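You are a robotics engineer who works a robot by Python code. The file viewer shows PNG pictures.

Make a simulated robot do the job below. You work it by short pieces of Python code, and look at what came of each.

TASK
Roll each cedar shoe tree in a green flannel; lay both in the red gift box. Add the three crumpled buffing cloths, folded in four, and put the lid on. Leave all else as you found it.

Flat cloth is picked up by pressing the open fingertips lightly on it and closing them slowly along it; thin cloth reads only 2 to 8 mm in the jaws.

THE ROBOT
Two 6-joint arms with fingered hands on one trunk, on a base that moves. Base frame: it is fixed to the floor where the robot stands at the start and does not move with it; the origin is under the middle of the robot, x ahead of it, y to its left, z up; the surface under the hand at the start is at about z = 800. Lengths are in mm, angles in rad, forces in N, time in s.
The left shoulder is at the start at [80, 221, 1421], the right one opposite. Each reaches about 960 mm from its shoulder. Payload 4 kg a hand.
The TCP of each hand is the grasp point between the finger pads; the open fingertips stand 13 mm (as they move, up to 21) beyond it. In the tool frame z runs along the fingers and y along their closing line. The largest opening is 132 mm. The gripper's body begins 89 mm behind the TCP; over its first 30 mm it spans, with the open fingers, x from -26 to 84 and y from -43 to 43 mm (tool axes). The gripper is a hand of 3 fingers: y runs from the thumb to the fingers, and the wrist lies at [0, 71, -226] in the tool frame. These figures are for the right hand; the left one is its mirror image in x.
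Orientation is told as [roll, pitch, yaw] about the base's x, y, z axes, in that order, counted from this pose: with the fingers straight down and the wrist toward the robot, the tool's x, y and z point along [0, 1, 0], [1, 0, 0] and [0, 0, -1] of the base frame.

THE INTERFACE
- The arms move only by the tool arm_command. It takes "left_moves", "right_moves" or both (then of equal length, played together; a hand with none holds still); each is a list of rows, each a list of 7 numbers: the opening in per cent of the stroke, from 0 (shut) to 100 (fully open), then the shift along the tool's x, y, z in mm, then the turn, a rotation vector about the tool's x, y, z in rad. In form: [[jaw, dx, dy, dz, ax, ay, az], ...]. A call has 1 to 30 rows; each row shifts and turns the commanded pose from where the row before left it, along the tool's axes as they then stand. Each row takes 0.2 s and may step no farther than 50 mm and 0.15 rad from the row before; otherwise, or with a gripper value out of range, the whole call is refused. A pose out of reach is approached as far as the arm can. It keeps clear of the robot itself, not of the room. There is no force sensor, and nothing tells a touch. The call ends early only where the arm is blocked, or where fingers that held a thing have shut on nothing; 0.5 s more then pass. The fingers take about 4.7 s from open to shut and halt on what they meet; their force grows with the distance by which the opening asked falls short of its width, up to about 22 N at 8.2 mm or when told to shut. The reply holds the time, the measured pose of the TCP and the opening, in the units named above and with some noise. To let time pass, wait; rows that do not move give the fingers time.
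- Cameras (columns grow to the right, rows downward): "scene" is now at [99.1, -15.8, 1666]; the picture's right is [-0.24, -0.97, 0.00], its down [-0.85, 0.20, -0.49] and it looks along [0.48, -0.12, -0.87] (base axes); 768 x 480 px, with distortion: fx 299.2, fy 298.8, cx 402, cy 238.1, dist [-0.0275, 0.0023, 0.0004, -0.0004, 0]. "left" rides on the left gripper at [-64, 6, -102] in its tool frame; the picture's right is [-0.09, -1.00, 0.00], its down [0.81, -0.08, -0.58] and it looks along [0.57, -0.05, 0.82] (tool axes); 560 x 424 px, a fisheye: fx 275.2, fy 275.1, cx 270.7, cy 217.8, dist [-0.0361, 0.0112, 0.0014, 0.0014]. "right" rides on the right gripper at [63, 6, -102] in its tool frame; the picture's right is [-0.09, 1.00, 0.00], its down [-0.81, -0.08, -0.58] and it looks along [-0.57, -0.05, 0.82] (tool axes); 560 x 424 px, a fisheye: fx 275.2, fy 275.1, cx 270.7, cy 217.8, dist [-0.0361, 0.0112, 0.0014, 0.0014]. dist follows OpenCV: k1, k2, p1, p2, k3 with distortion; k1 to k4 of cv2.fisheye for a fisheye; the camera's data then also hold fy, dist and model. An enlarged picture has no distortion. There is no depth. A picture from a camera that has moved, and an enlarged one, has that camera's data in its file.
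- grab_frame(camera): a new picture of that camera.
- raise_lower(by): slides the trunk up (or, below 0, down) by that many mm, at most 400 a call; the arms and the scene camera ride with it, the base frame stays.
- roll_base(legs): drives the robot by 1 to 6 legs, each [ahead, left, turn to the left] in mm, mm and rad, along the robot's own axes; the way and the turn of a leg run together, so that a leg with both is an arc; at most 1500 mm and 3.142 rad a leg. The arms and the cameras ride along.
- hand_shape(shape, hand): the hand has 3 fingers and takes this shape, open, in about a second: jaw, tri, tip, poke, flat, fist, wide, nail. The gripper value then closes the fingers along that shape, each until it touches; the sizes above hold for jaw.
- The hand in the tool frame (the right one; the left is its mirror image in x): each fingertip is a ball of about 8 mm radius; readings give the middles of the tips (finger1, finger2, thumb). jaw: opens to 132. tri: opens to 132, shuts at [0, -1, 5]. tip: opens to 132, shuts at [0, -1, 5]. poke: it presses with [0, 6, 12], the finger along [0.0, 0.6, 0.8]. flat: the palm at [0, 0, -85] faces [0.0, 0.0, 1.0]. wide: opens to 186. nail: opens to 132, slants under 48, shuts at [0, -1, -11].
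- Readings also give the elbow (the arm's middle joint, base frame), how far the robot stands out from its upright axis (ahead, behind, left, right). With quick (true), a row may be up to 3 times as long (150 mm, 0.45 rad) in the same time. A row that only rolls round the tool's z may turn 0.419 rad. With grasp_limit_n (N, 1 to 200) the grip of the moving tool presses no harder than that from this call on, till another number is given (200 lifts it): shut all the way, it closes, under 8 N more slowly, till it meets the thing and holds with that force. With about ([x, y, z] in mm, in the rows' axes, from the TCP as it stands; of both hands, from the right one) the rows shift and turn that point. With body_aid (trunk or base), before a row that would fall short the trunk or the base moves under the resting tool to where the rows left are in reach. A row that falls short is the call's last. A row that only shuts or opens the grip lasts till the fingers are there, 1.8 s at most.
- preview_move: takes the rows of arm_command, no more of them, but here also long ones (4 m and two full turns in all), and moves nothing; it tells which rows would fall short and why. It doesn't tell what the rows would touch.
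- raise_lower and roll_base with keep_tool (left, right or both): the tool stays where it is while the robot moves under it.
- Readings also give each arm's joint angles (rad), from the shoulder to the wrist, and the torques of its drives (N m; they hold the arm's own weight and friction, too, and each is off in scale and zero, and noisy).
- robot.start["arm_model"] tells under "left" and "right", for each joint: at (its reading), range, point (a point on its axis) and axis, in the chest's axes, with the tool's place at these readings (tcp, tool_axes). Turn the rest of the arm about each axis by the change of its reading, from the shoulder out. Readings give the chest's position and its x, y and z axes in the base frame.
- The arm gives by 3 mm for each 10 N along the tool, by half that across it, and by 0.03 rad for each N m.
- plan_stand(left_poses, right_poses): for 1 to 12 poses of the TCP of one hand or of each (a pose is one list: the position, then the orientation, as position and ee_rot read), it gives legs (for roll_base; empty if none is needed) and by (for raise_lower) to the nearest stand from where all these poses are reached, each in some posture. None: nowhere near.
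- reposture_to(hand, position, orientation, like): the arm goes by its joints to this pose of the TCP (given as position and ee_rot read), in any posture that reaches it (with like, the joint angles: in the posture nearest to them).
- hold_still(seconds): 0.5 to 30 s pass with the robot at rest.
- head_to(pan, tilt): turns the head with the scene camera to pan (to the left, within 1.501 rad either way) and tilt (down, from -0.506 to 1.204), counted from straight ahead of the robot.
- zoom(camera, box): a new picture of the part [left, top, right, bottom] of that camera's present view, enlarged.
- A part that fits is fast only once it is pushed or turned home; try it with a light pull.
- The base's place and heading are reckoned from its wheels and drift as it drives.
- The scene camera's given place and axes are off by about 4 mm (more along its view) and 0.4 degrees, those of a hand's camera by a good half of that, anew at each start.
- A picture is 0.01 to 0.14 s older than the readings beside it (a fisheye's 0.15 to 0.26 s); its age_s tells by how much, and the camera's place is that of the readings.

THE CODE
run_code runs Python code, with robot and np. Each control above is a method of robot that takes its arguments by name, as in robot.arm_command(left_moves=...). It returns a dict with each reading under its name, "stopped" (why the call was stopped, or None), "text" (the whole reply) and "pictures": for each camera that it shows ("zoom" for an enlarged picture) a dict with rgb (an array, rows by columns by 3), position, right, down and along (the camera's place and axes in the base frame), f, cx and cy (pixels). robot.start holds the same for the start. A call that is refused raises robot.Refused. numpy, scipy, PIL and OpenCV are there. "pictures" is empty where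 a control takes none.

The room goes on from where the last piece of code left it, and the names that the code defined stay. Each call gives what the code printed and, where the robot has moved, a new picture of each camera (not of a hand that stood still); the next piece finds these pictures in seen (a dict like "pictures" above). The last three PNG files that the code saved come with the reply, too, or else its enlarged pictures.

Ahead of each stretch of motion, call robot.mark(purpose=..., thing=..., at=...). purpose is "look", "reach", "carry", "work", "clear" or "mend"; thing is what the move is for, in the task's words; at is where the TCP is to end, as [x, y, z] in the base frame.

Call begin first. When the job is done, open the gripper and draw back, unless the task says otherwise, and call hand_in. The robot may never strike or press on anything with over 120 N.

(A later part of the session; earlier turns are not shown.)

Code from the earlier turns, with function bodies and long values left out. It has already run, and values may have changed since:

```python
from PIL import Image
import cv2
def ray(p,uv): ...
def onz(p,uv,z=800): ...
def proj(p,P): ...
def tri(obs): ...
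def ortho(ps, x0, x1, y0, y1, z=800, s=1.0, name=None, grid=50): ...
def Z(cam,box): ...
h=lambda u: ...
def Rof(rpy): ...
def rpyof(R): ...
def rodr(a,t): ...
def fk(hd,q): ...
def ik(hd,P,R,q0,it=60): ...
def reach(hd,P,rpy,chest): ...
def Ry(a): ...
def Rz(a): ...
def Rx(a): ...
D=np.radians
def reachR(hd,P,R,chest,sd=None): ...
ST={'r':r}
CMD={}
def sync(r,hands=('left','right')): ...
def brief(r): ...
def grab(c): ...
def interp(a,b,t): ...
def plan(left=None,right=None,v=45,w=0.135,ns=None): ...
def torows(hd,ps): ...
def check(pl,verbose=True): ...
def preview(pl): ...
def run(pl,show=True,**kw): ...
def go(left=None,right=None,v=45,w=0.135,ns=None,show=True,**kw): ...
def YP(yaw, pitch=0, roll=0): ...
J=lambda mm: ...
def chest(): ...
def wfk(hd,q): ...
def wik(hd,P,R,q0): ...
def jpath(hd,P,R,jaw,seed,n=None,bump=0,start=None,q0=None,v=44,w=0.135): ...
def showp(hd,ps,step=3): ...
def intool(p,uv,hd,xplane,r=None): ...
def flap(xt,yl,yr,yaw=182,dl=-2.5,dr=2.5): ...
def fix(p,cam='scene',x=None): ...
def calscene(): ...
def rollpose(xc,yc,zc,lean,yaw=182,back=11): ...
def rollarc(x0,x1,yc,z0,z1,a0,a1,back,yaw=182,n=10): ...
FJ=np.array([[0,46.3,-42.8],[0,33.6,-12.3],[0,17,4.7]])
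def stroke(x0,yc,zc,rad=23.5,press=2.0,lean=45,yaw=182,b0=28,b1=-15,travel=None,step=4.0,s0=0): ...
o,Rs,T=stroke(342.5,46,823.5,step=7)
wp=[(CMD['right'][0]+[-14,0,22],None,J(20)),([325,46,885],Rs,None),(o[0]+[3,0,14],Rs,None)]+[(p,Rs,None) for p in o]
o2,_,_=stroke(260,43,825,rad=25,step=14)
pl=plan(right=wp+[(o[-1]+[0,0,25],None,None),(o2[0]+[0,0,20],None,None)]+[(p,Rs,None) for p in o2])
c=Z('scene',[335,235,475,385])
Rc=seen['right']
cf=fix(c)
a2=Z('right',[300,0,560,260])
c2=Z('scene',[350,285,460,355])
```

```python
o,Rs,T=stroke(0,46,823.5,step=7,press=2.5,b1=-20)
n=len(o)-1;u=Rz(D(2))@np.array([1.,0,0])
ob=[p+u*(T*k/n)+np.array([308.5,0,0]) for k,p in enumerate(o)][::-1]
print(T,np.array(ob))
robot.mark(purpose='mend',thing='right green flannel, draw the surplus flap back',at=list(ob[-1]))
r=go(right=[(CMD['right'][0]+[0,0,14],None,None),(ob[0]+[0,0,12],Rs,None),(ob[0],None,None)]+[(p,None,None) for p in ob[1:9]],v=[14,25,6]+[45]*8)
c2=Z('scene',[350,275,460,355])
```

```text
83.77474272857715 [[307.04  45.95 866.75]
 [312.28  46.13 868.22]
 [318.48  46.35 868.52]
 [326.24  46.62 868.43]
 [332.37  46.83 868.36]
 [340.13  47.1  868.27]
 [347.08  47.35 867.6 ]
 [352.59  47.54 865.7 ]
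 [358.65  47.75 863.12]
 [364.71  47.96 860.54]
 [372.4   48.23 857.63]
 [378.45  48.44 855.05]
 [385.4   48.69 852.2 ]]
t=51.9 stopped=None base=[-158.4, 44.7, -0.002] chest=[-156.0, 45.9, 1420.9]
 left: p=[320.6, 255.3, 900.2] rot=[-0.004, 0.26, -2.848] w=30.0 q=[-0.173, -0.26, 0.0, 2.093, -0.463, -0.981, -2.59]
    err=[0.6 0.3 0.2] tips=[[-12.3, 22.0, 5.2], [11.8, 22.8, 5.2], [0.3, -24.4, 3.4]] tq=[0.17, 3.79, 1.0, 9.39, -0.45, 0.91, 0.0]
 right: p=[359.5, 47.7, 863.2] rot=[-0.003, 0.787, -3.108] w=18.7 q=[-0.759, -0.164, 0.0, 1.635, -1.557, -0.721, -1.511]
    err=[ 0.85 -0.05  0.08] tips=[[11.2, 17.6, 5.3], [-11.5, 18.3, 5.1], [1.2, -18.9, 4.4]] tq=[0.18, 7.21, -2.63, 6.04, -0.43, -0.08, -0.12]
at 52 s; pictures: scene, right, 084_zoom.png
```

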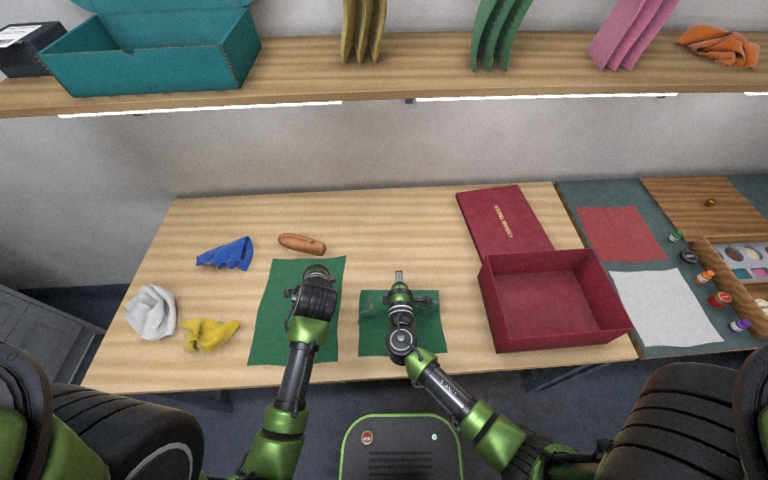

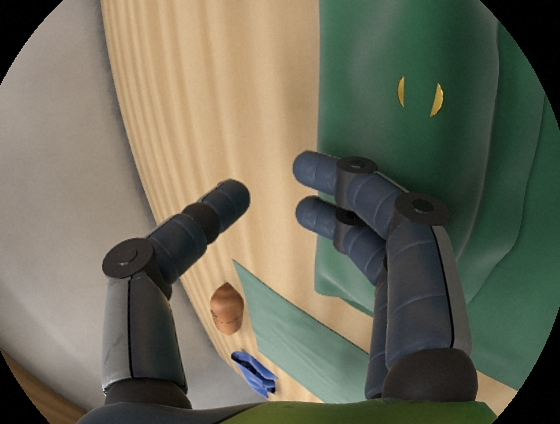

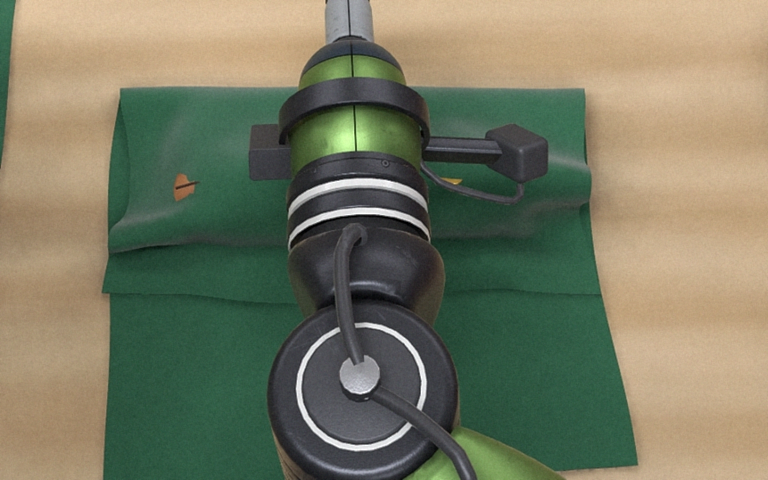

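```python
print('knob',onz(seen['right'],(419,96),847))
r=go(right=[(p,None,None) for p in ob[9:]])
c2=Z('scene',[350,275,460,355])
ortho([fix(c2)],130,430,-130,230,z=803,s=2.5,name='o1.png');
```

```text
knob [307.1   -4.78 847.  ]
t=53.2 stopped=None base=[-158.5, 44.7, -0.002] chest=[-156.0, 46.0, 1420.9]
 left: p=[320.6, 255.4, 900.1] rot=[-0.004, 0.258, -2.848] w=30.0 q=[-0.173, -0.26, 0.0, 2.093, -0.463, -0.981, -2.59]
    err=[0.6 0.4 0.1] tips=[[-12.3, 22.0, 5.2], [11.8, 22.8, 5.2], [0.3, -24.4, 3.4]] tq=[0.15, 3.79, 1.0, 9.3, -0.46, 0.93, 0.01]
 right: p=[385.7, 48.7, 852.3] rot=[-0.002, 0.784, -3.107] w=19.9 q=[-0.707, -0.105, 0.0, 1.546, -1.593, -0.668, -1.471]
    err=[0.3  0.01 0.1 ] tips=[[11.7, 18.7, 5.4], [-12.9, 18.4, 5.9], [1.2, -18.9, 4.4]] tq=[0.81, 8.52, -2.18, 5.81, -0.34, 0.01, -0.15]
at 53 s; pictures: scene, right, o1.png
```

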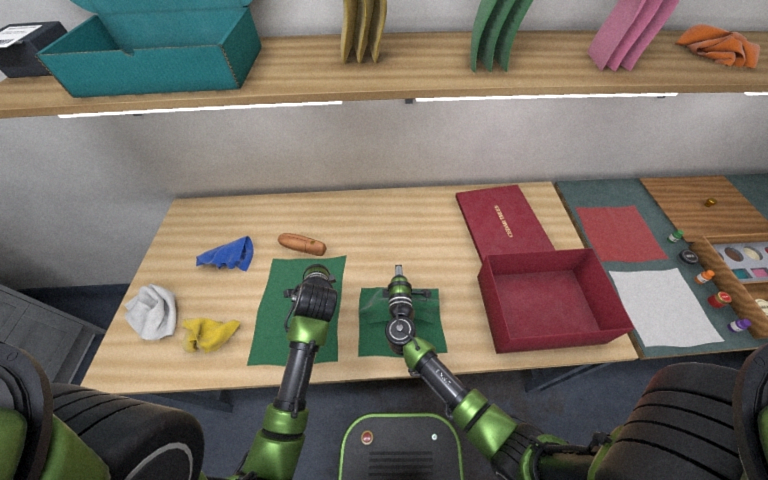

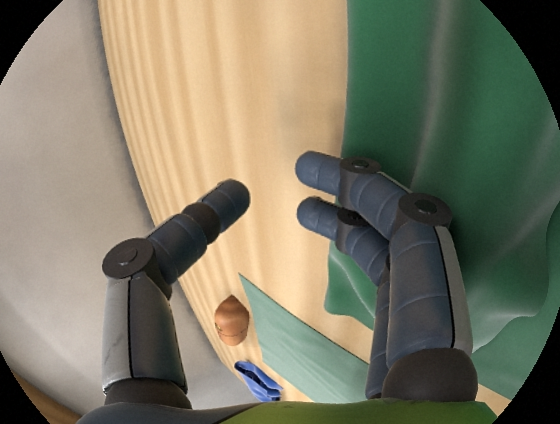

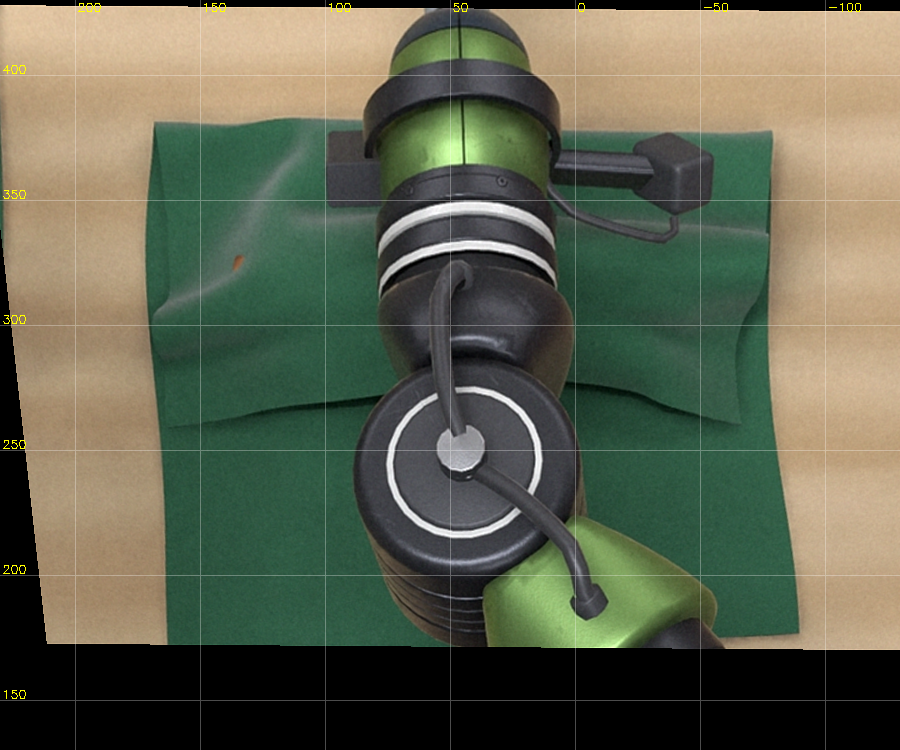

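```python
A=33;TILT=13
def hpose(hd,xc,yc,zc,lean,yaw=182,back=5,out=0):
    s=1 if hd=='left' else -1
    R=YP(yaw,lean,s*TILT);ax=Rz(D(yaw-180))@np.array([0,1.,0])
    return np.array([xc,yc,zc])+ax*s*(A+out)-back*R[:,2],R
for xc in (330,380,420):
  for hd in ('left','right'):
    q=np.array(ST['r']['right_joint angles']);o=[]
    for ln in (48,24,0,-24,-48):
        P,R=hpose(hd,xc,45,838,ln);q,e=wik(hd,P,R,q);o.append((ln,round(e,1),q[3:].round(2).tolist()))
    print(xc,hd,o)
sync(ST['r'])
pl=plan(left=[(*hpose('left',380,45,900,0),J(66)),(*hpose('left',380,45,840,-48),None),(*hpose('left',380,45,840,48),None)],right=[(*hpose('right',380,45,900,0),J(66)),(*hpose('right',380,45,840,48),None),(*hpose('right',380,45,840,-48),None)])
print(check(pl));preview(pl);
```

```text
330 left [(48, np.float64(0.0), [1.66, -1.93, -0.55, -0.99]), (24, np.float64(0.0), [1.83, -0.64, -0.57, -2.2]), (0, np.float64(0.3), [1.78, -0.13, -1.02, -2.6]), (-24, np.float64(0.0), [1.52, 0.07, -1.38, -2.68]), (-48, np.float64(0.0), [1.02, 0.2, -1.57, -2.71])]
330 right [(48, np.float64(0.0), [1.66, -2.08, -0.42, -0.86]), (24, np.float64(0.0), [1.83, -0.47, -0.5, -2.39]), (0, np.float64(0.1), [1.77, -0.06, -1.01, -2.71]), (-24, np.float64(0.0), [1.5, 0.09, -1.38, -2.76]), (-48, np.float64(0.0), [0.98, 0.2, -1.56, -2.77])]
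380 left [(48, np.float64(0.0), [1.57, -2.0, -0.44, -0.94]), (24, np.float64(0.0), [1.72, -0.53, -0.54, -2.33]), (0, np.float64(0.1), [1.64, -0.09, -1.0, -2.66]), (-24, np.float64(0.0), [1.33, 0.08, -1.33, -2.72]), (-48, np.float64(0.2), [0.66, 0.2, -1.43, -2.76])]
380 right [(48, np.float64(0.1), [1.58, -2.19, -0.33, -0.77]), (24, np.float64(0.0), [1.72, -0.34, -0.49, -2.53]), (0, np.float64(0.1), [1.63, -0.02, -0.99, -2.76]), (-24, np.float64(0.0), [1.3, 0.11, -1.33, -2.79]), (-48, np.float64(0.0), [0.57, 0.2, -1.4, -2.83])]
420 left [(48, np.float64(0.0), [1.49, -2.06, -0.38, -0.89]), (24, np.float64(0.0), [1.62, -0.46, -0.51, -2.41]), (0, np.float64(0.1), [1.51, -0.07, -0.97, -2.69]), (-24, np.float64(0.0), [1.15, 0.09, -1.27, -2.74]), (-48, np.float64(17.0), [0.43, 0.2, -1.34, -2.79])]
420 right [(48, np.float64(0.0), [1.49, -2.29, -0.28, -0.67]), (24, np.float64(0.0), [1.62, -0.27, -0.47, -2.62]), (0, np.float64(0.1), [1.5, -0.0, -0.96, -2.79]), (-24, np.float64(0.0), [1.12, 0.11, -1.27, -2.82]), (-48, np.float64(23.2), [0.43, 0.19, -1.35, -2.84])]
left 27 rows; least margin 0.25 (13, 6) max dq 0.53 end q [-0.54 -0.22  0.    1.58 -1.99 -0.44 -0.96] highest joint near shelf 1064
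right 27 rows; least margin 0.18 (26, 6) max dq 0.73 end q [-0.24  0.72  0.    0.59  0.2  -1.41 -2.82] highest joint near shelf 1056
True
every row is in reach
left fingertips at the last pose, as now bent (base frame): [[365.0, 88.0, 822.0], [362.0, 65.0, 825.0], [394.0, 78.0, 859.0]]
right fingertips at the last pose, as now bent (base frame): [[367.0, -1.0, 852.0], [371.0, 23.0, 854.0], [395.0, 12.0, 826.0]]
at 53 s; pictures: scene
```

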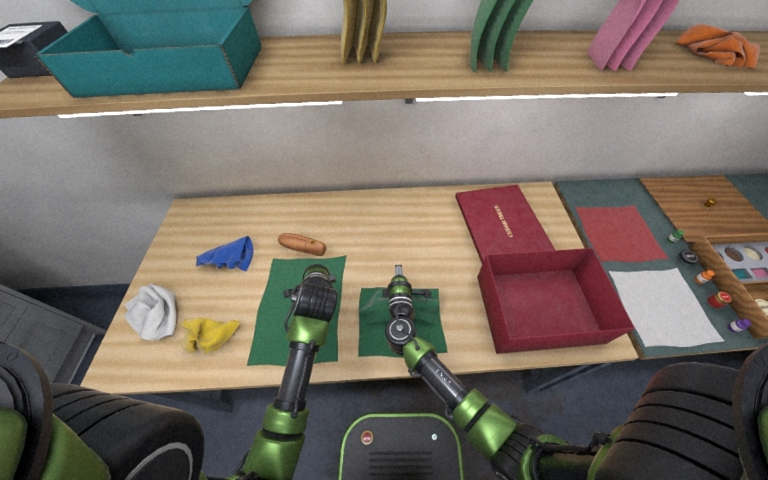

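```python
P0,Ra0=hpose('right',307,45,822.5,-11,back=4.5)
robot.mark(purpose='reach',thing='right shoe tree in its flannel',at=list(P0))
r=go(right=[([385,46,880],None,J(40)),(P0-62*Ra0[:,2],Ra0,J(72)),(P0-25*Ra0[:,2],Ra0,J(72)),(P0,Ra0,J(70))],v=[20,40,20,12])
Rd=grab('right')
r=go(right=[(None,None,J(30))],grasp_limit_n=16)
Image.fromarray(Rd['rgb']).save('a.png')
```

```text
t=56.7 stopped=None base=[-158.5, 44.7, -0.002] chest=[-155.5, 45.8, 1420.9]
 left: p=[320.5, 255.2, 900.3] rot=[-0.004, 0.26, -2.848] w=30.0 q=[-0.175, -0.262, 0.0, 2.094, -0.464, -0.981, -2.59]
    err=[-0.1 -0.2  0.2] tips=[[-12.3, 22.0, 5.2], [11.8, 22.8, 5.2], [0.3, -24.4, 3.4]] tq=[0.14, 3.73, 0.96, 9.22, -0.44, 0.92, 0.0]
 right: p=[309.8, 10.7, 826.5] rot=[-0.225, -0.189, -3.11] w=71.0 q=[-0.36, 0.005, 0.0, 1.707, 0.005, -1.162, -2.716]
    err=[ 0.78 -0.34 -0.3 ] tips=[[12.3, 43.9, 5.0], [-12.3, 42.8, 6.1], [0.5, -44.1, 3.7]] tq=[0.02, 11.47, -2.12, 6.73, 0.04, 0.39, -0.1]
t=57.8 stopped=None base=[-158.4, 44.7, -0.002] chest=[-155.2, 45.8, 1420.9]
 left: p=[320.7, 255.2, 900.1] rot=[-0.004, 0.258, -2.848] w=30.0 q=[-0.175, -0.262, 0.0, 2.094, -0.464, -0.981, -2.59]
    err=[ 0.1 -0.2  0. ] tips=[[-12.3, 22.0, 5.2], [11.8, 22.8, 5.2], [0.3, -24.4, 3.4]] tq=[0.17, 3.52, 0.95, 9.58, -0.45, 0.89, -0.01]
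 right: p=[310.1, 10.6, 826.4] rot=[-0.227, -0.189, -3.11] w=46.4 q=[-0.358, 0.003, 0.0, 1.707, 0.005, -1.161, -2.716]
    err=[ 1.08 -0.44 -0.4 ] tips=[[12.2, 32.3, 6.3], [-12.6, 31.3, 6.2], [-0.2, -32.3, 4.0]] tq=[-0.19, 11.11, -2.37, 6.99, -0.05, 0.29, -0.08]
at 58 s; pictures: scene, right, a.png
```

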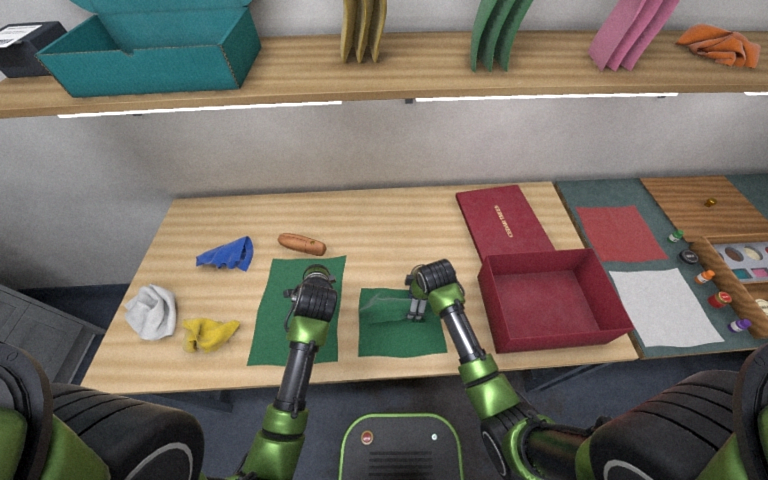

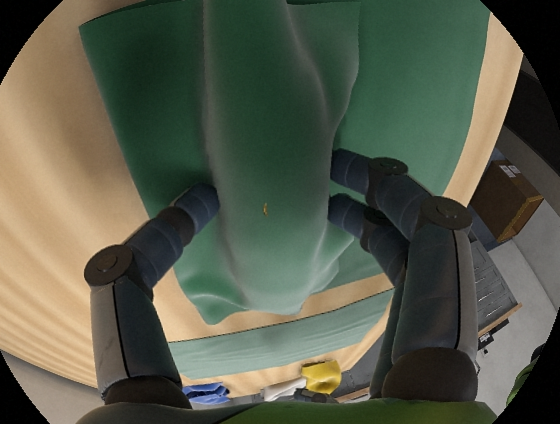

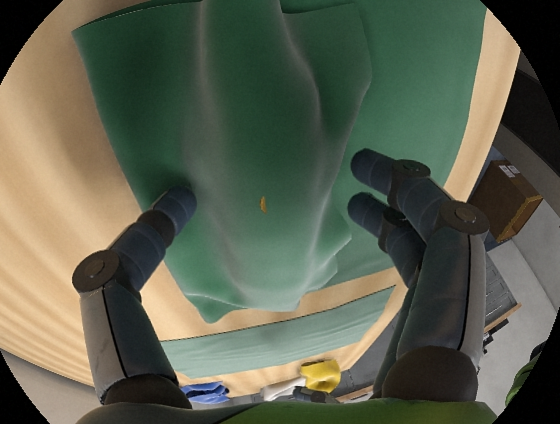

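```python
robot.mark(purpose='work',thing='roll the right shoe tree in its flannel',at=[370,14,843])
wp=[(*hpose('right',x,45+(x-307)*0.035*0,z,l,back=4.5),None) for x,z,l in [(312,842,-8),(345,850,8),(392,850,28),(384,842,40),(373,840,48)]]
r=go(right=wp,v=[12,20,20,8,8])
a=Z('left',[60,180,380,400]);c2=Z('scene',[345,260,465,360])
```

```text
t=60.9 stopped=None base=[-158.5, 44.7, -0.002] chest=[-156.0, 45.5, 1420.9]
 left: p=[320.6, 255.1, 900.2] rot=[-0.004, 0.26, -2.848] w=30.0 q=[-0.173, -0.26, 0.0, 2.093, -0.463, -0.981, -2.59]
    err=[ 0.  -0.3  0.1] tips=[[-12.3, 22.0, 5.2], [11.8, 22.8, 5.2], [0.3, -24.4, 3.4]] tq=[0.02, 3.58, 1.03, 9.62, -0.47, 0.89, -0.02]
 right: p=[370.7, 10.6, 842.5] rot=[-0.23, 0.841, -3.115] w=44.5 q=[-0.497, -0.248, 0.0, 1.599, -2.155, -0.358, -0.799]
    err=[-0.23 -0.29 -0.43] tips=[[12.2, 32.3, 6.3], [-12.3, 31.3, 4.5], [0.2, -30.0, 3.8]] tq=[0.0, 6.46, -2.15, 6.3, -0.36, -0.59, -0.14]
at 61 s; pictures: scene, right, 096_zoom.png, 097_zoom.png
```

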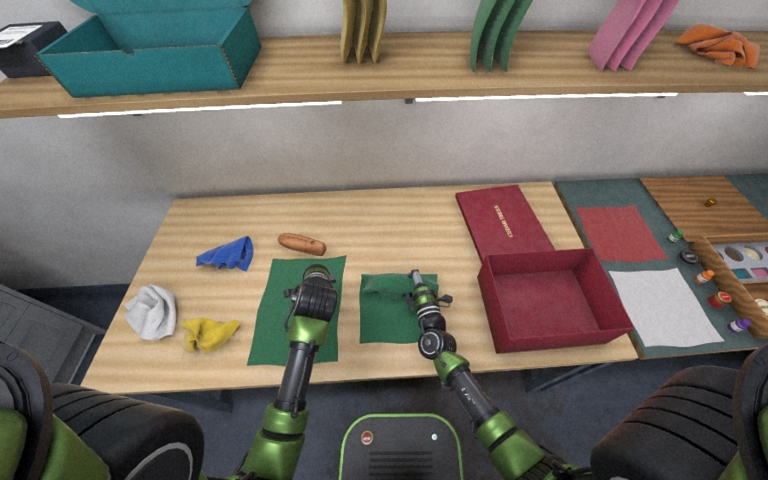

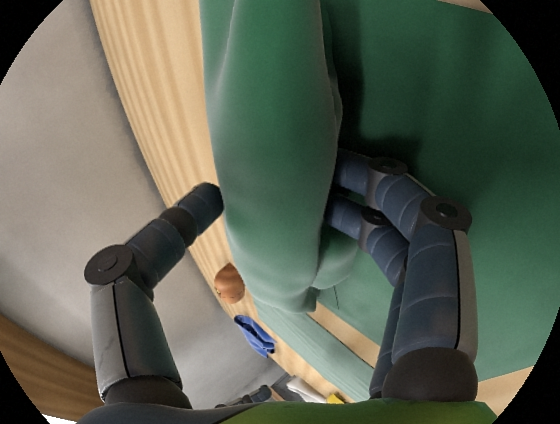

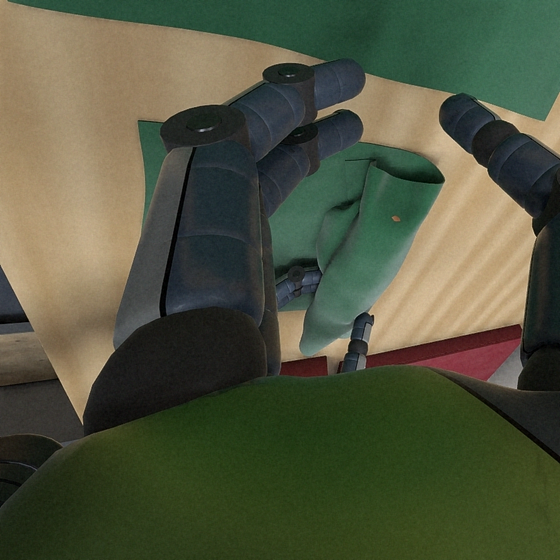

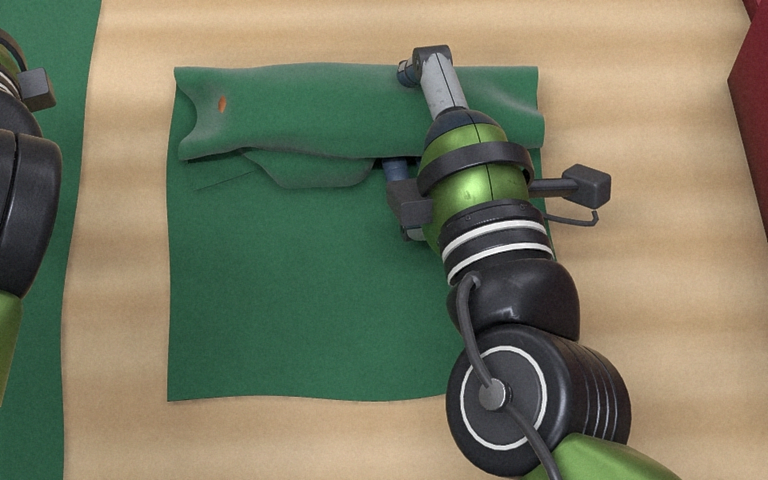

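```python
print('toe spot',tri([(fix(c2),(222,103)),(a,(396,218))]))
print('near edge',onz(fix(c2),[(168,401),(320,395),(440,399)],801))
print('far fold',tri([(fix(c2),(175,68)),(a,(443,180))]))
ortho([fix(c2)],180,460,-130,230,z=838,s=2.5,name='o1.png');
```

```text
toe spot (array([384.41, 133.82, 839.09]), [0.1, 0.1])
near edge [[204.06 160.02 801.  ]
 [206.92  68.49 801.  ]
 [203.99  -3.91 801.  ]]
far fold (array([417.44, 168.28, 826.38]), [0.1, 0.1])
at 61 s; pictures: o1.png
```

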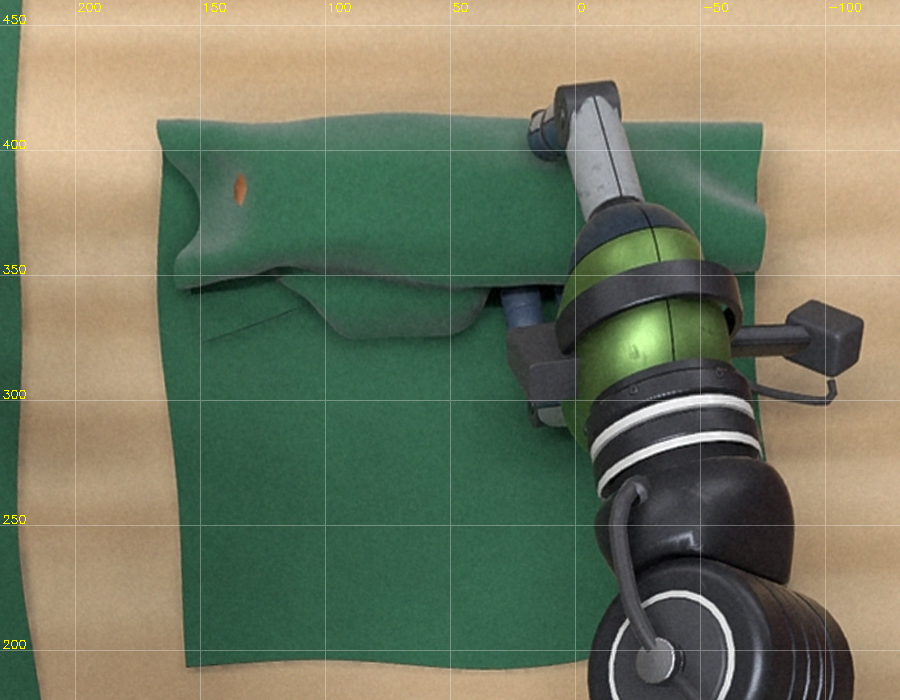

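```python
sync(ST['r'],['left'])
P0,Ra0=hpose('left',378.5,45,834,-35,back=4.5)
robot.mark(purpose='reach',thing='right shoe tree in its flannel',at=list(P0))
pl=plan(left=[([385,150,905],YP(188,-15,10),J(60)),(P0-55*Ra0[:,2],Ra0,J(68)),(P0-20*Ra0[:,2],Ra0,J(68)),(P0,Ra0,J(66))],v=[35,25,18,10]);print(check(pl));preview(pl)
r=run(pl)
Ld=grab('left')
r=go(left=[(None,None,J(30))],grasp_limit_n=20)
Image.fromarray(Ld['rgb']).save('a.png')
```

```text
left 12 rows; least margin 0.25 (7, 6) max dq 0.23 end q [-0.25  0.46  0.    1.09  0.14 -1.41 -2.73] highest joint near shelf 1102
True
every row is in reach
left fingertips at the last pose, as now bent (base frame): [[357.0, 88.0, 845.0], [360.0, 65.0, 849.0], [398.0, 78.0, 821.0]]
t=63.6 stopped=None base=[-158.5, 44.7, -0.002] chest=[-154.7, 45.1, 1420.9]
 left: p=[380.5, 78.3, 838.6] rot=[0.229, -0.607, -3.108] w=66.3 q=[-0.251, 0.449, 0.0, 1.121, 0.14, -1.419, -2.728]
    err=[ 0.67 -0.78  1.01] tips=[[-12.0, 40.5, 4.7], [12.8, 41.9, 4.9], [0.2, -41.8, 4.3]] tq=[-0.18, 13.46, 1.07, 8.65, 0.06, 0.44, 0.08]
 right: p=[370.7, 10.3, 842.8] rot=[-0.232, 0.841, -3.115] w=44.1 q=[-0.499, -0.25, 0.0, 1.602, -2.154, -0.358, -0.799]
    err=[-0.23 -0.59 -0.13] tips=[[12.1, 31.1, 6.6], [-12.0, 30.3, 4.9], [0.1, -30.4, 3.6]] tq=[-0.21, 6.07, -2.02, 6.78, -0.33, -0.5, -0.2]
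t=65.0 stopped=None base=[-158.5, 44.7, -0.002] chest=[-154.8, 45.2, 1420.9]
 left: p=[380.5, 78.9, 837.9] rot=[0.227, -0.607, -3.105] w=38.6 q=[-0.251, 0.449, 0.0, 1.119, 0.138, -1.417, -2.726]
    err=[ 0.67 -0.18  0.31] tips=[[-11.6, 25.2, 5.3], [12.4, 27.9, 5.1], [0.0, -27.0, 2.9]] tq=[-0.61, 14.66, 1.05, 8.4, 0.81, 0.12, 0.09]
 right: p=[370.2, 10.0, 843.8] rot=[-0.229, 0.845, -3.115] w=42.1 q=[-0.499, -0.251, 0.0, 1.606, -2.154, -0.358, -0.803]
    err=[-0.73 -0.89  0.87] tips=[[12.4, 29.2, 4.9], [-12.1, 27.8, 4.6], [-0.4, -29.4, 4.2]] tq=[-0.65, 6.18, -2.18, 5.46, -0.24, -0.25, -0.01]
at 65 s; pictures: scene, left, a.png
```

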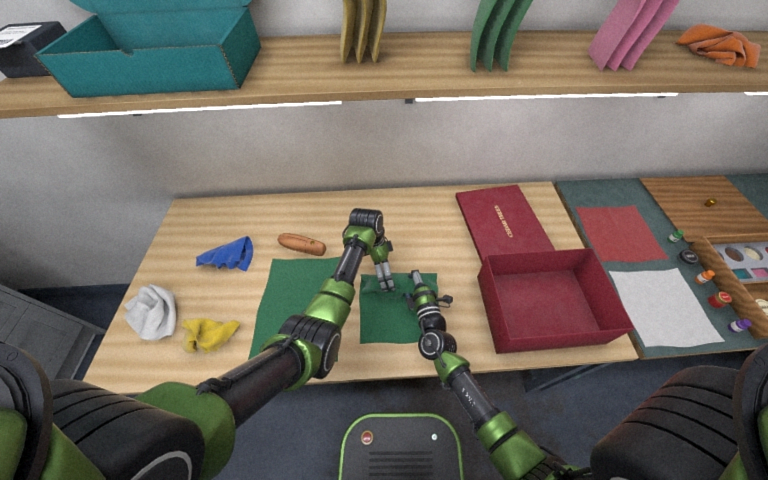

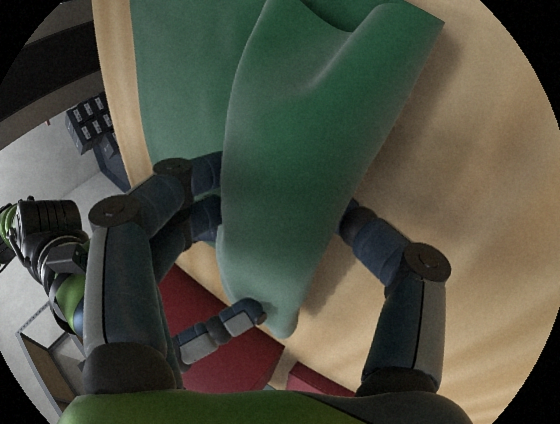

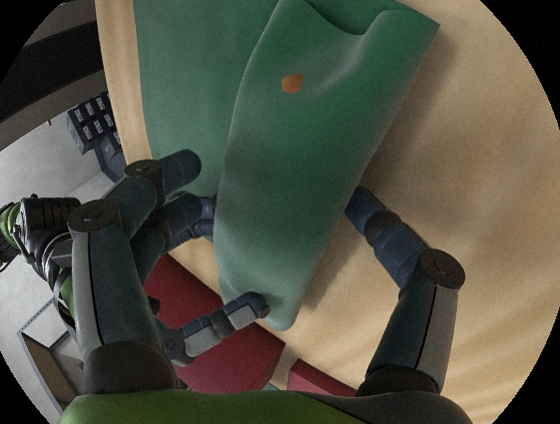

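```python
def turn(hold,free,c0,l0,c1,l1,yc,zdip,lin=-35,sag=6,yaw=182,n=14,stop=22,freeopen=62,fin=True):
    # free hand opens and backs out, holder turns, free hand swings round to its next grip
    f=CMD[free]
    go(**{free:[(None,None,J(freeopen))]},show=False)
    H=[];F=[]
    H.append((None,None,None));F.append((f[0]-28*f[1][:,2],None,J(freeopen+6)))
    Rl=YP(yaw,l1);cin=np.array([c1[0],yc,c1[1]])+sag*Rl[:,2]
    lf0=48
    for i in range(1,n+1):
        t=i/n;l=l0+(l1-l0)*t;x=c0[0]+(c1[0]-c0[0])*t
        z=zdip+((c0[1]-zdip)*(l/l0)**2 if l<0 else (c1[1]-zdip)*(l/l1)**2)
        H.append((*hpose(hold,x,yc,z,l,yaw,back=4.5),None))
        cx=x+(cin[0]-c1[0])*t;cz=z+(cin[2]-c1[1])*t
        F.append((*hpose(free,cx,yc,cz,lf0+(lin-lf0)*t,yaw,back=4.5+28+(stop-28)*t+10*np.sin(np.pi*t),out=6*np.sin(np.pi*t)),J(74)))
    pl=plan(**{hold:H,free:F},v=15)
    assert check(pl,False)
    run(pl)
    return cin
robot.mark(purpose='work',thing='roll the right shoe tree in its flannel',at=[340,78,843])
cin=turn('left','right',(378.5,834),-35,(343,840),48,45,827)
print(cin)
c2=Z('scene',[345,260,465,360])
```

```text
t=69.9 stopped=None base=[-158.5, 44.7, -0.002] chest=[-154.6, 45.7, 1420.9]
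 left: p=[338.9, 78.5, 842.9] rot=[0.23, 0.84, -3.105] w=38.2 q=[-0.62, -0.305, 0.0, 1.648, -1.951, -0.52, -0.979]
    err=[ 0.34 -0.38 -0.03] tips=[[-11.6, 25.2, 5.3], [11.9, 29.6, 5.4], [0.0, -26.4, 2.7]] tq=[0.53, 3.66, 1.0, 9.56, -0.75, -0.01, 0.14]
 right: p=[363.8, 6.8, 857.6] rot=[-0.227, -0.611, -3.11] w=72.9 q=[-0.257, 0.403, 0.0, 1.244, 0.147, -1.51, -2.777]
    err=[0.18 0.22 0.46] tips=[[11.6, 45.4, 5.5], [-12.4, 45.2, 5.3], [-0.3, -45.8, 4.1]] tq=[-0.09, 19.29, -2.23, 6.28, 0.03, -0.04, -0.02]
[347.46  45.16 835.99]
at 70 s; pictures: scene, right, left, 106_zoom.png
```

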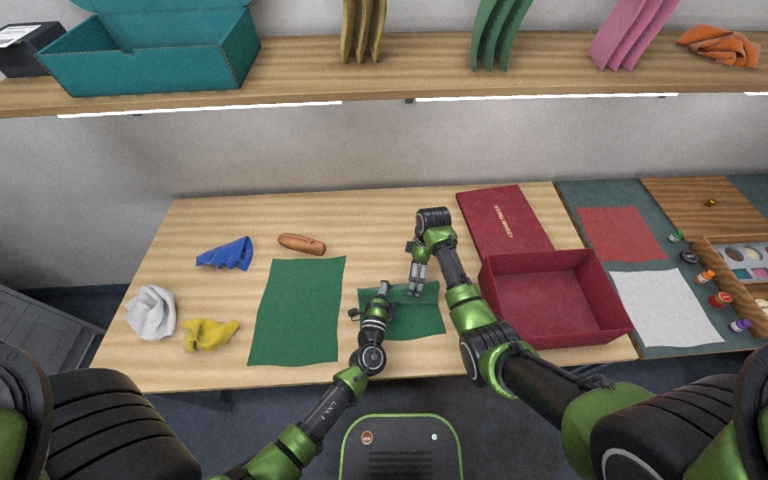

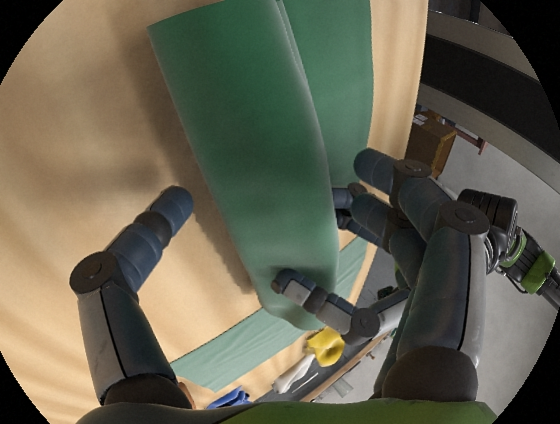

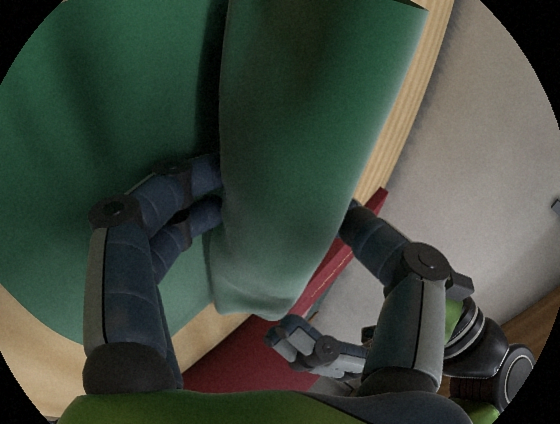

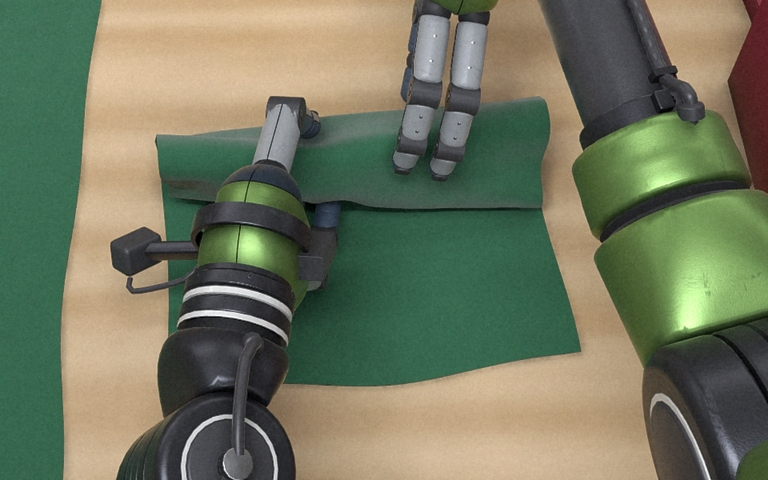

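```python
Re=seen['right'];Le=seen['left']
print('far corner R',tri([(fix(c2),(543,98)),(Re,(148,27))]))
ortho([fix(c2)],180,460,-130,230,z=830,s=2.5,name='o1.png');
def overlay(p,pts,name,scale=2):
    im=cv2.resize(p['rgb'],None,fx=scale,fy=scale,interpolation=cv2.INTER_CUBIC)
    for u in proj(p,pts): cv2.circle(im,(int(u[0]*scale),int(u[1]*scale)),2,(255,0,0),-1)
    Image.fromarray(im).save(name)
th=np.linspace(0,2*np.pi,40)
def ring(x,y,z,r=23): return np.stack([x+r*np.cos(th),np.full(40,y),z+r*np.sin(th)],1)
overlay(Re,np.vstack([ring(352,12,832),ring(360,-30,826),ring(342,78,840,20)]),'a.png')
```

```text
far corner R (array([388.85, -75.08, 836.27]), [2.0, 2.0])
at 70 s; pictures: o1.png, a.png
```

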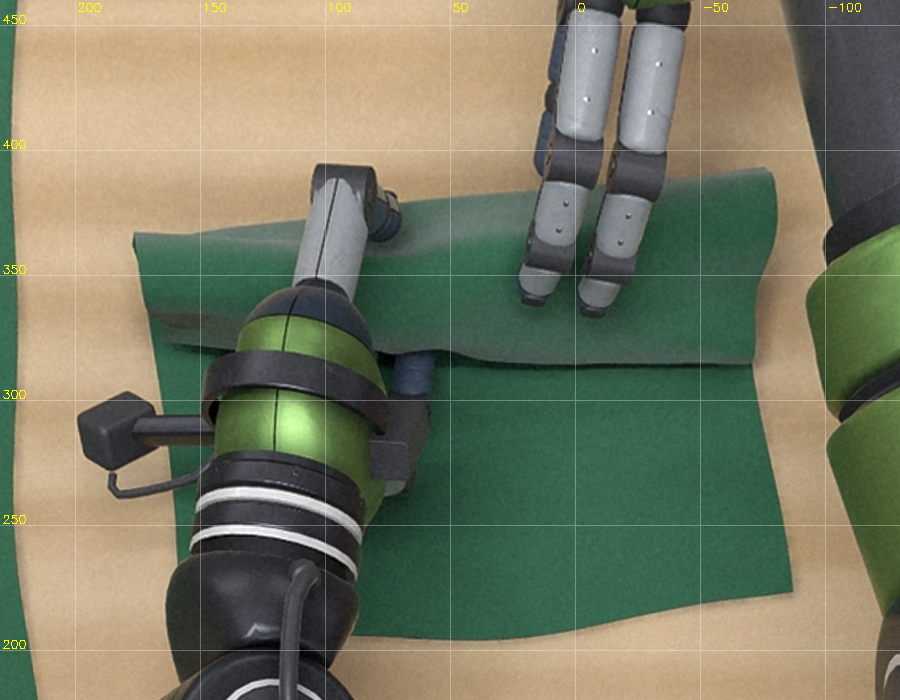

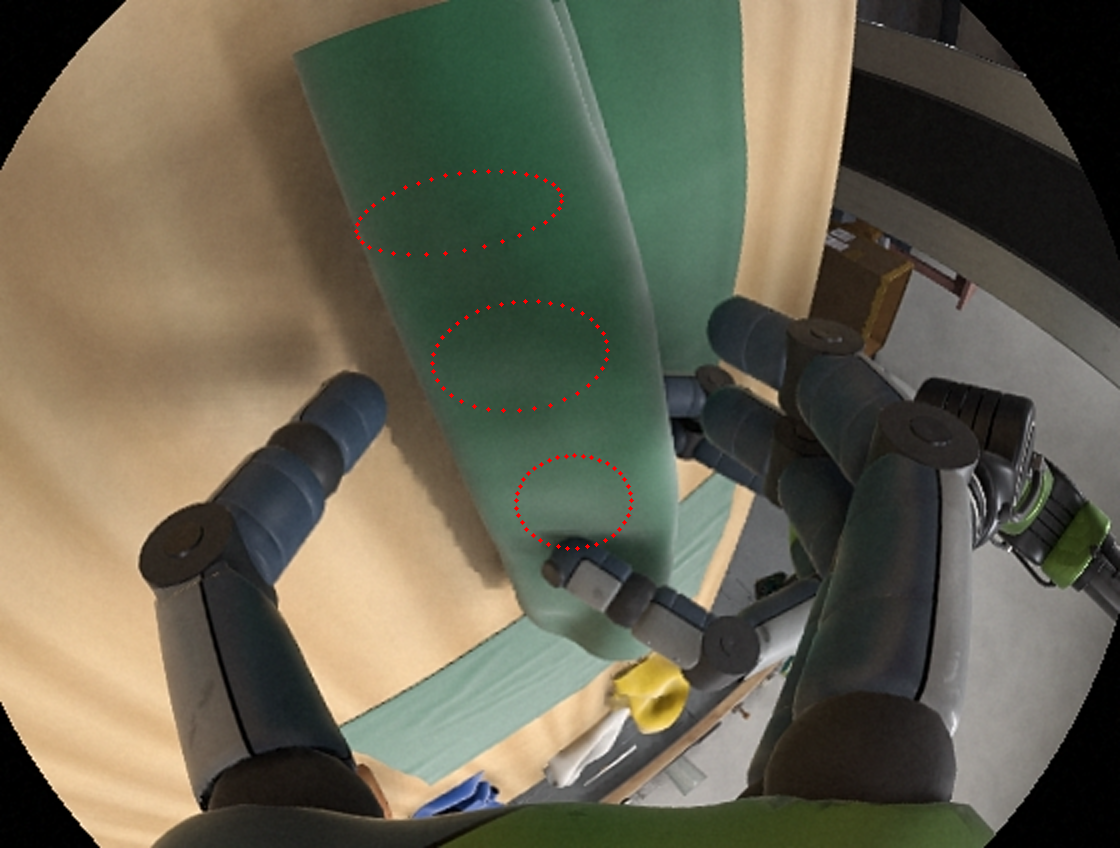

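```python
def take(hd,c,yc,lin=-35,yaw=182,op=68):
    P0,R=hpose(hd,c[0],yc,c[1],lin,yaw,back=4.5)
    go(**{hd:[(P0,R,J(op))]},v=9,show=False)
    r=go(**{hd:[(None,None,J(25))]},grasp_limit_n=22,show=False)
    print('widths',r['left_width'],r['right_width'],'err',np.array(r[hd+'_position'])-CMD[hd][0])
    return r
r=take('right',(349,834),45)
Rg=grab('right');Image.fromarray(Rg['rgb']).save('a.png')
if r['right_width']>39:
    cin=turn('right','left',(349,834),-35,(325,840),48,45,827,sag=9)
    c2=Z('scene',[345,260,465,360]);Image.fromarray(c2['rgb']).save('b.png')
```

```text
widths 38.2 45.2 err [-0.2  -0.5  -0.69]
t=77.1 stopped=None base=[-158.4, 44.7, -0.002] chest=[-154.8, 45.1, 1420.9]
 left: p=[344.8, 83.6, 855.9] rot=[0.227, -0.609, -3.108] w=74.1 q=[-0.26, 0.335, 0.0, 1.342, 0.136, -1.527, -2.705]
    err=[-0.33 -0.85  0.77] tips=[[-12.4, 44.7, 5.3], [11.7, 44.8, 5.4], [0.0, -46.2, 4.2]] tq=[-0.01, 12.39, 0.95, 8.99, 0.12, 0.38, 0.1]
 right: p=[322.7, 10.7, 842.2] rot=[-0.223, 0.84, -3.105] w=45.2 q=[-0.597, -0.353, 0.0, 1.682, -2.061, -0.445, -0.88]
    err=[-0.23 -0.19 -0.73] tips=[[12.7, 31.2, 7.0], [-11.6, 33.8, 5.1], [1.0, -29.3, 3.9]] tq=[0.25, 4.6, -2.66, 7.05, -0.56, -0.61, -0.08]
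at 77 s; pictures: scene, right, left, a.png, b.png
```

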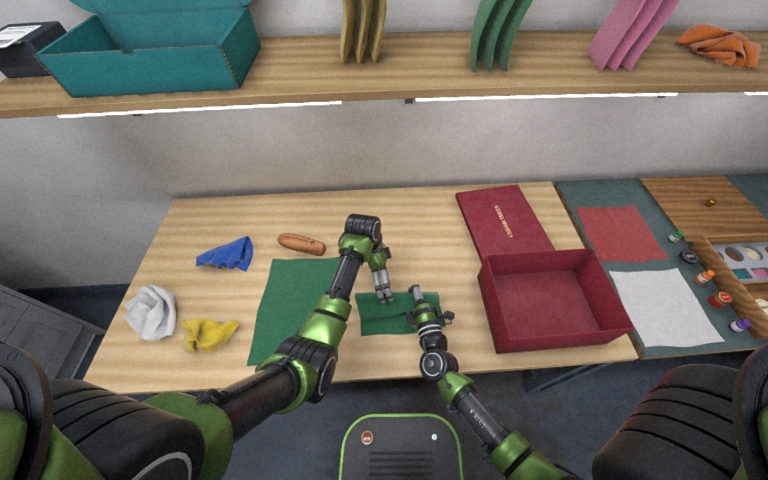

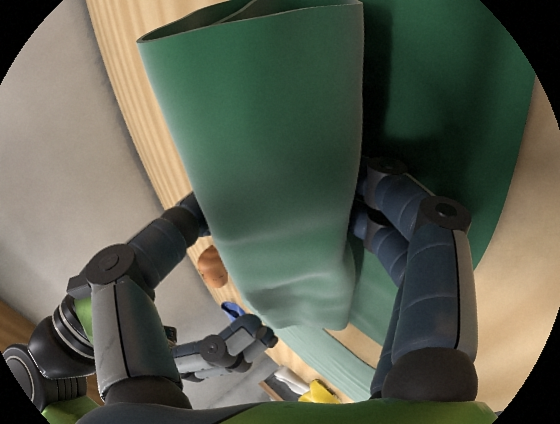

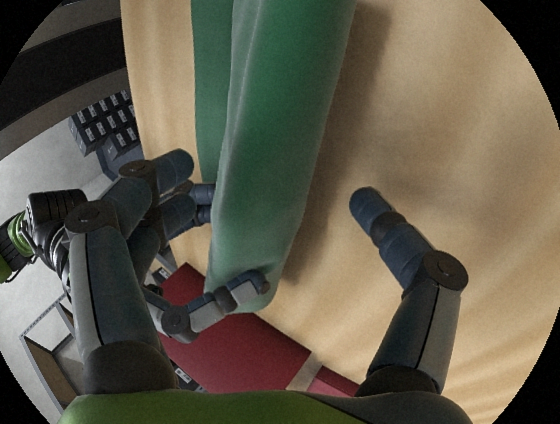

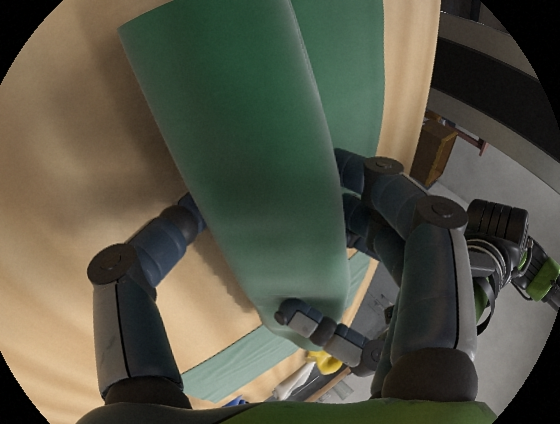

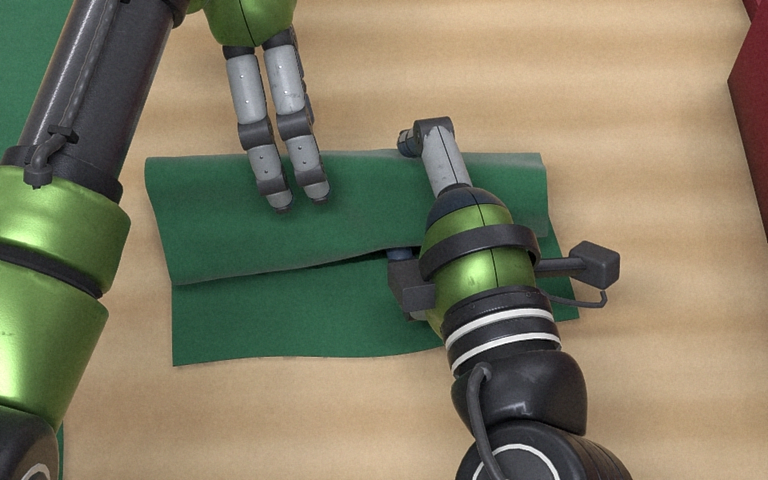

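```python
a=Z('right',[120,0,380,130]);b=Z('left',[160,0,400,240])
ortho([fix(c2)],180,460,-130,230,z=820,s=2.5,name='o1.png');
Image.fromarray(a['rgb']).save('a.png')
Le=seen['left']
overlay(Le,np.vstack([ring(324,12,840),ring(331,78,833),ring(336,120,828,18)]),'b.png')
print(onz(fix(c2),[(174,366),(320,357),(579,319)],801))
```

```text
[[225.54 157.71 801.  ]
 [230.35  68.59 801.  ]
 [252.78 -92.49 801.  ]]
at 78 s; pictures: o1.png, a.png, b.png
```

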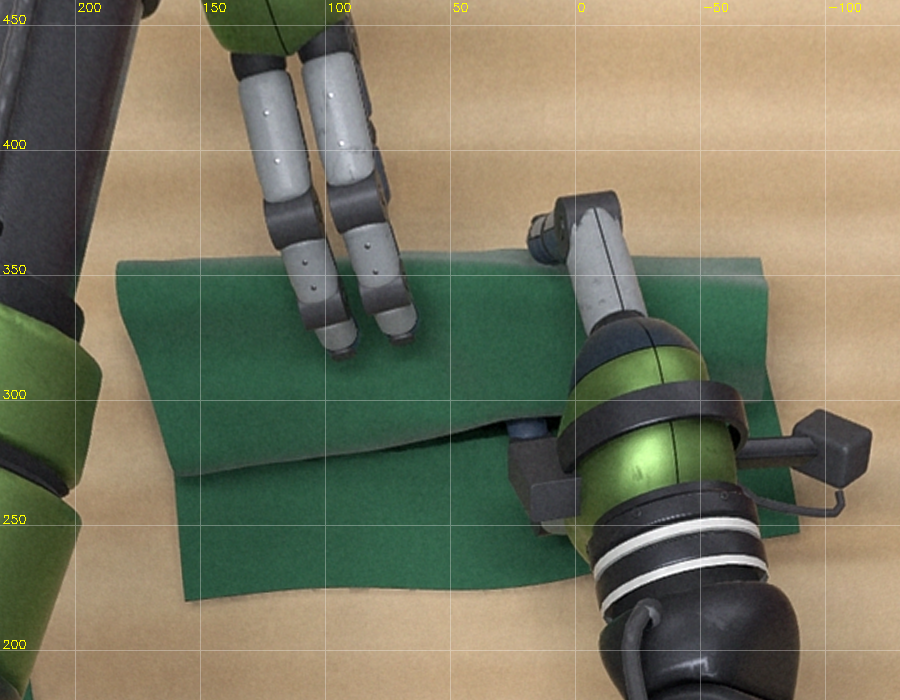

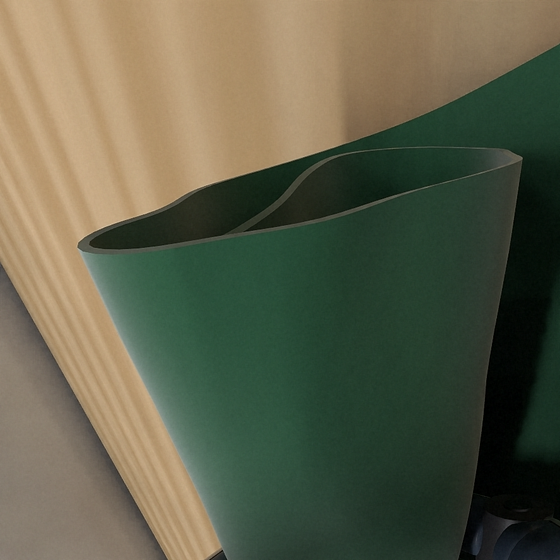

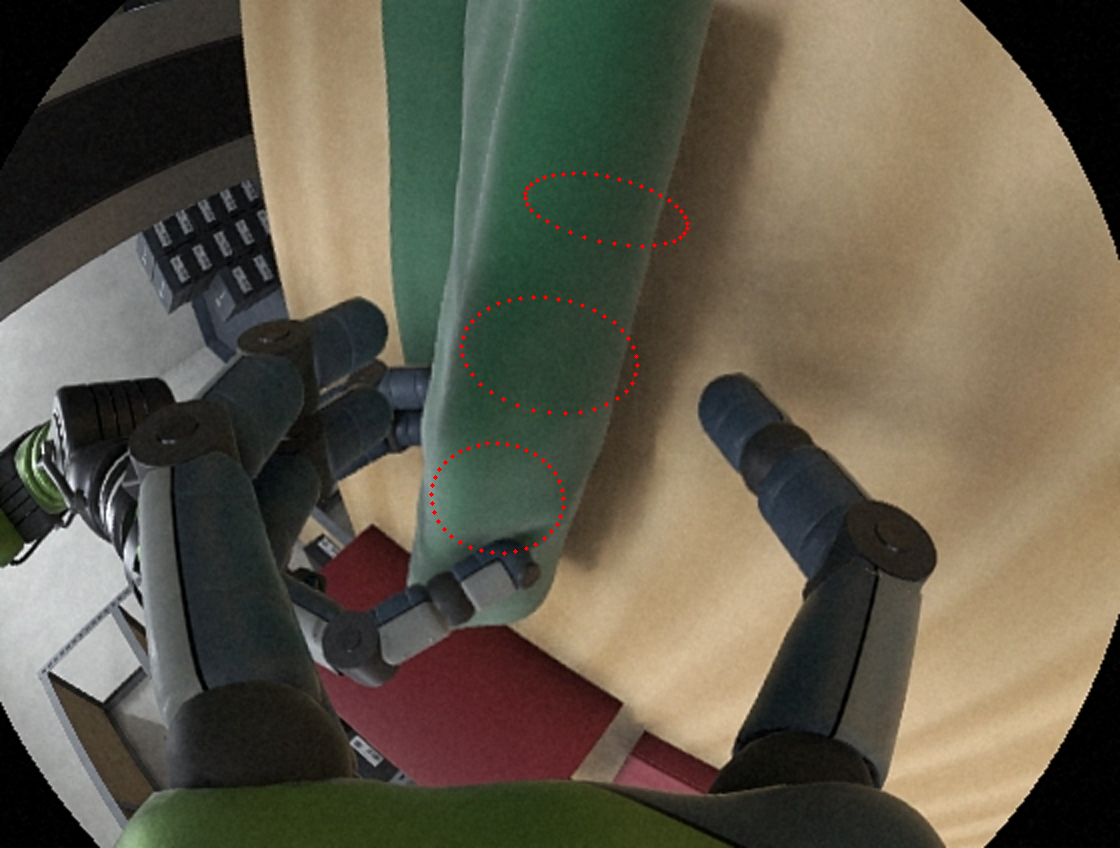

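```python
r=take('left',(327.5,836),45,lin=-38,op=70)
Lg=grab('left');Image.fromarray(Lg['rgb']).save('a.png')
if r['left_width']>37:
    cin=turn('left','right',(327.5,836),-38,(305,841),48,45,827,sag=9)
    c2=Z('scene',[345,270,465,370]);Image.fromarray(c2['rgb']).save('b.png')
    overlay(seen['right'],np.vstack([ring(304,78,841,21),ring(cin[0],12,cin[2]),ring(319,-30,828)]),'c.png')
```

```text
widths 37.8 45.2 err [ 0.29 -0.79  0.24]
t=85.1 stopped=None base=[-158.4, 44.7, -0.002] chest=[-155.0, 45.7, 1420.8]
 left: p=[300.3, 78.6, 844.4] rot=[0.236, 0.839, -3.098] w=38.2 q=[-0.723, -0.382, 0.0, 1.707, -1.894, -0.623, -1.012]
    err=[-0.26 -0.28  0.47] tips=[[-12.0, 28.2, 5.4], [12.1, 27.9, 5.2], [0.5, -27.4, 3.9]] tq=[-0.1, 1.94, 0.95, 9.28, -0.84, -0.04, 0.08]
 right: p=[327.5, 6.6, 856.2] rot=[-0.229, -0.609, -3.112] w=74.5 q=[-0.274, 0.298, 0.0, 1.395, 0.145, -1.55, -2.751]
    err=[-0.35  0.02  0.07] tips=[[12.6, 43.6, 5.8], [-12.1, 45.1, 4.7], [-0.2, -46.2, 4.5]] tq=[-0.84, 16.38, -2.36, 6.61, 0.06, 0.12, -0.13]
at 85 s; pictures: scene, right, left, a.png, b.png, c.png
```

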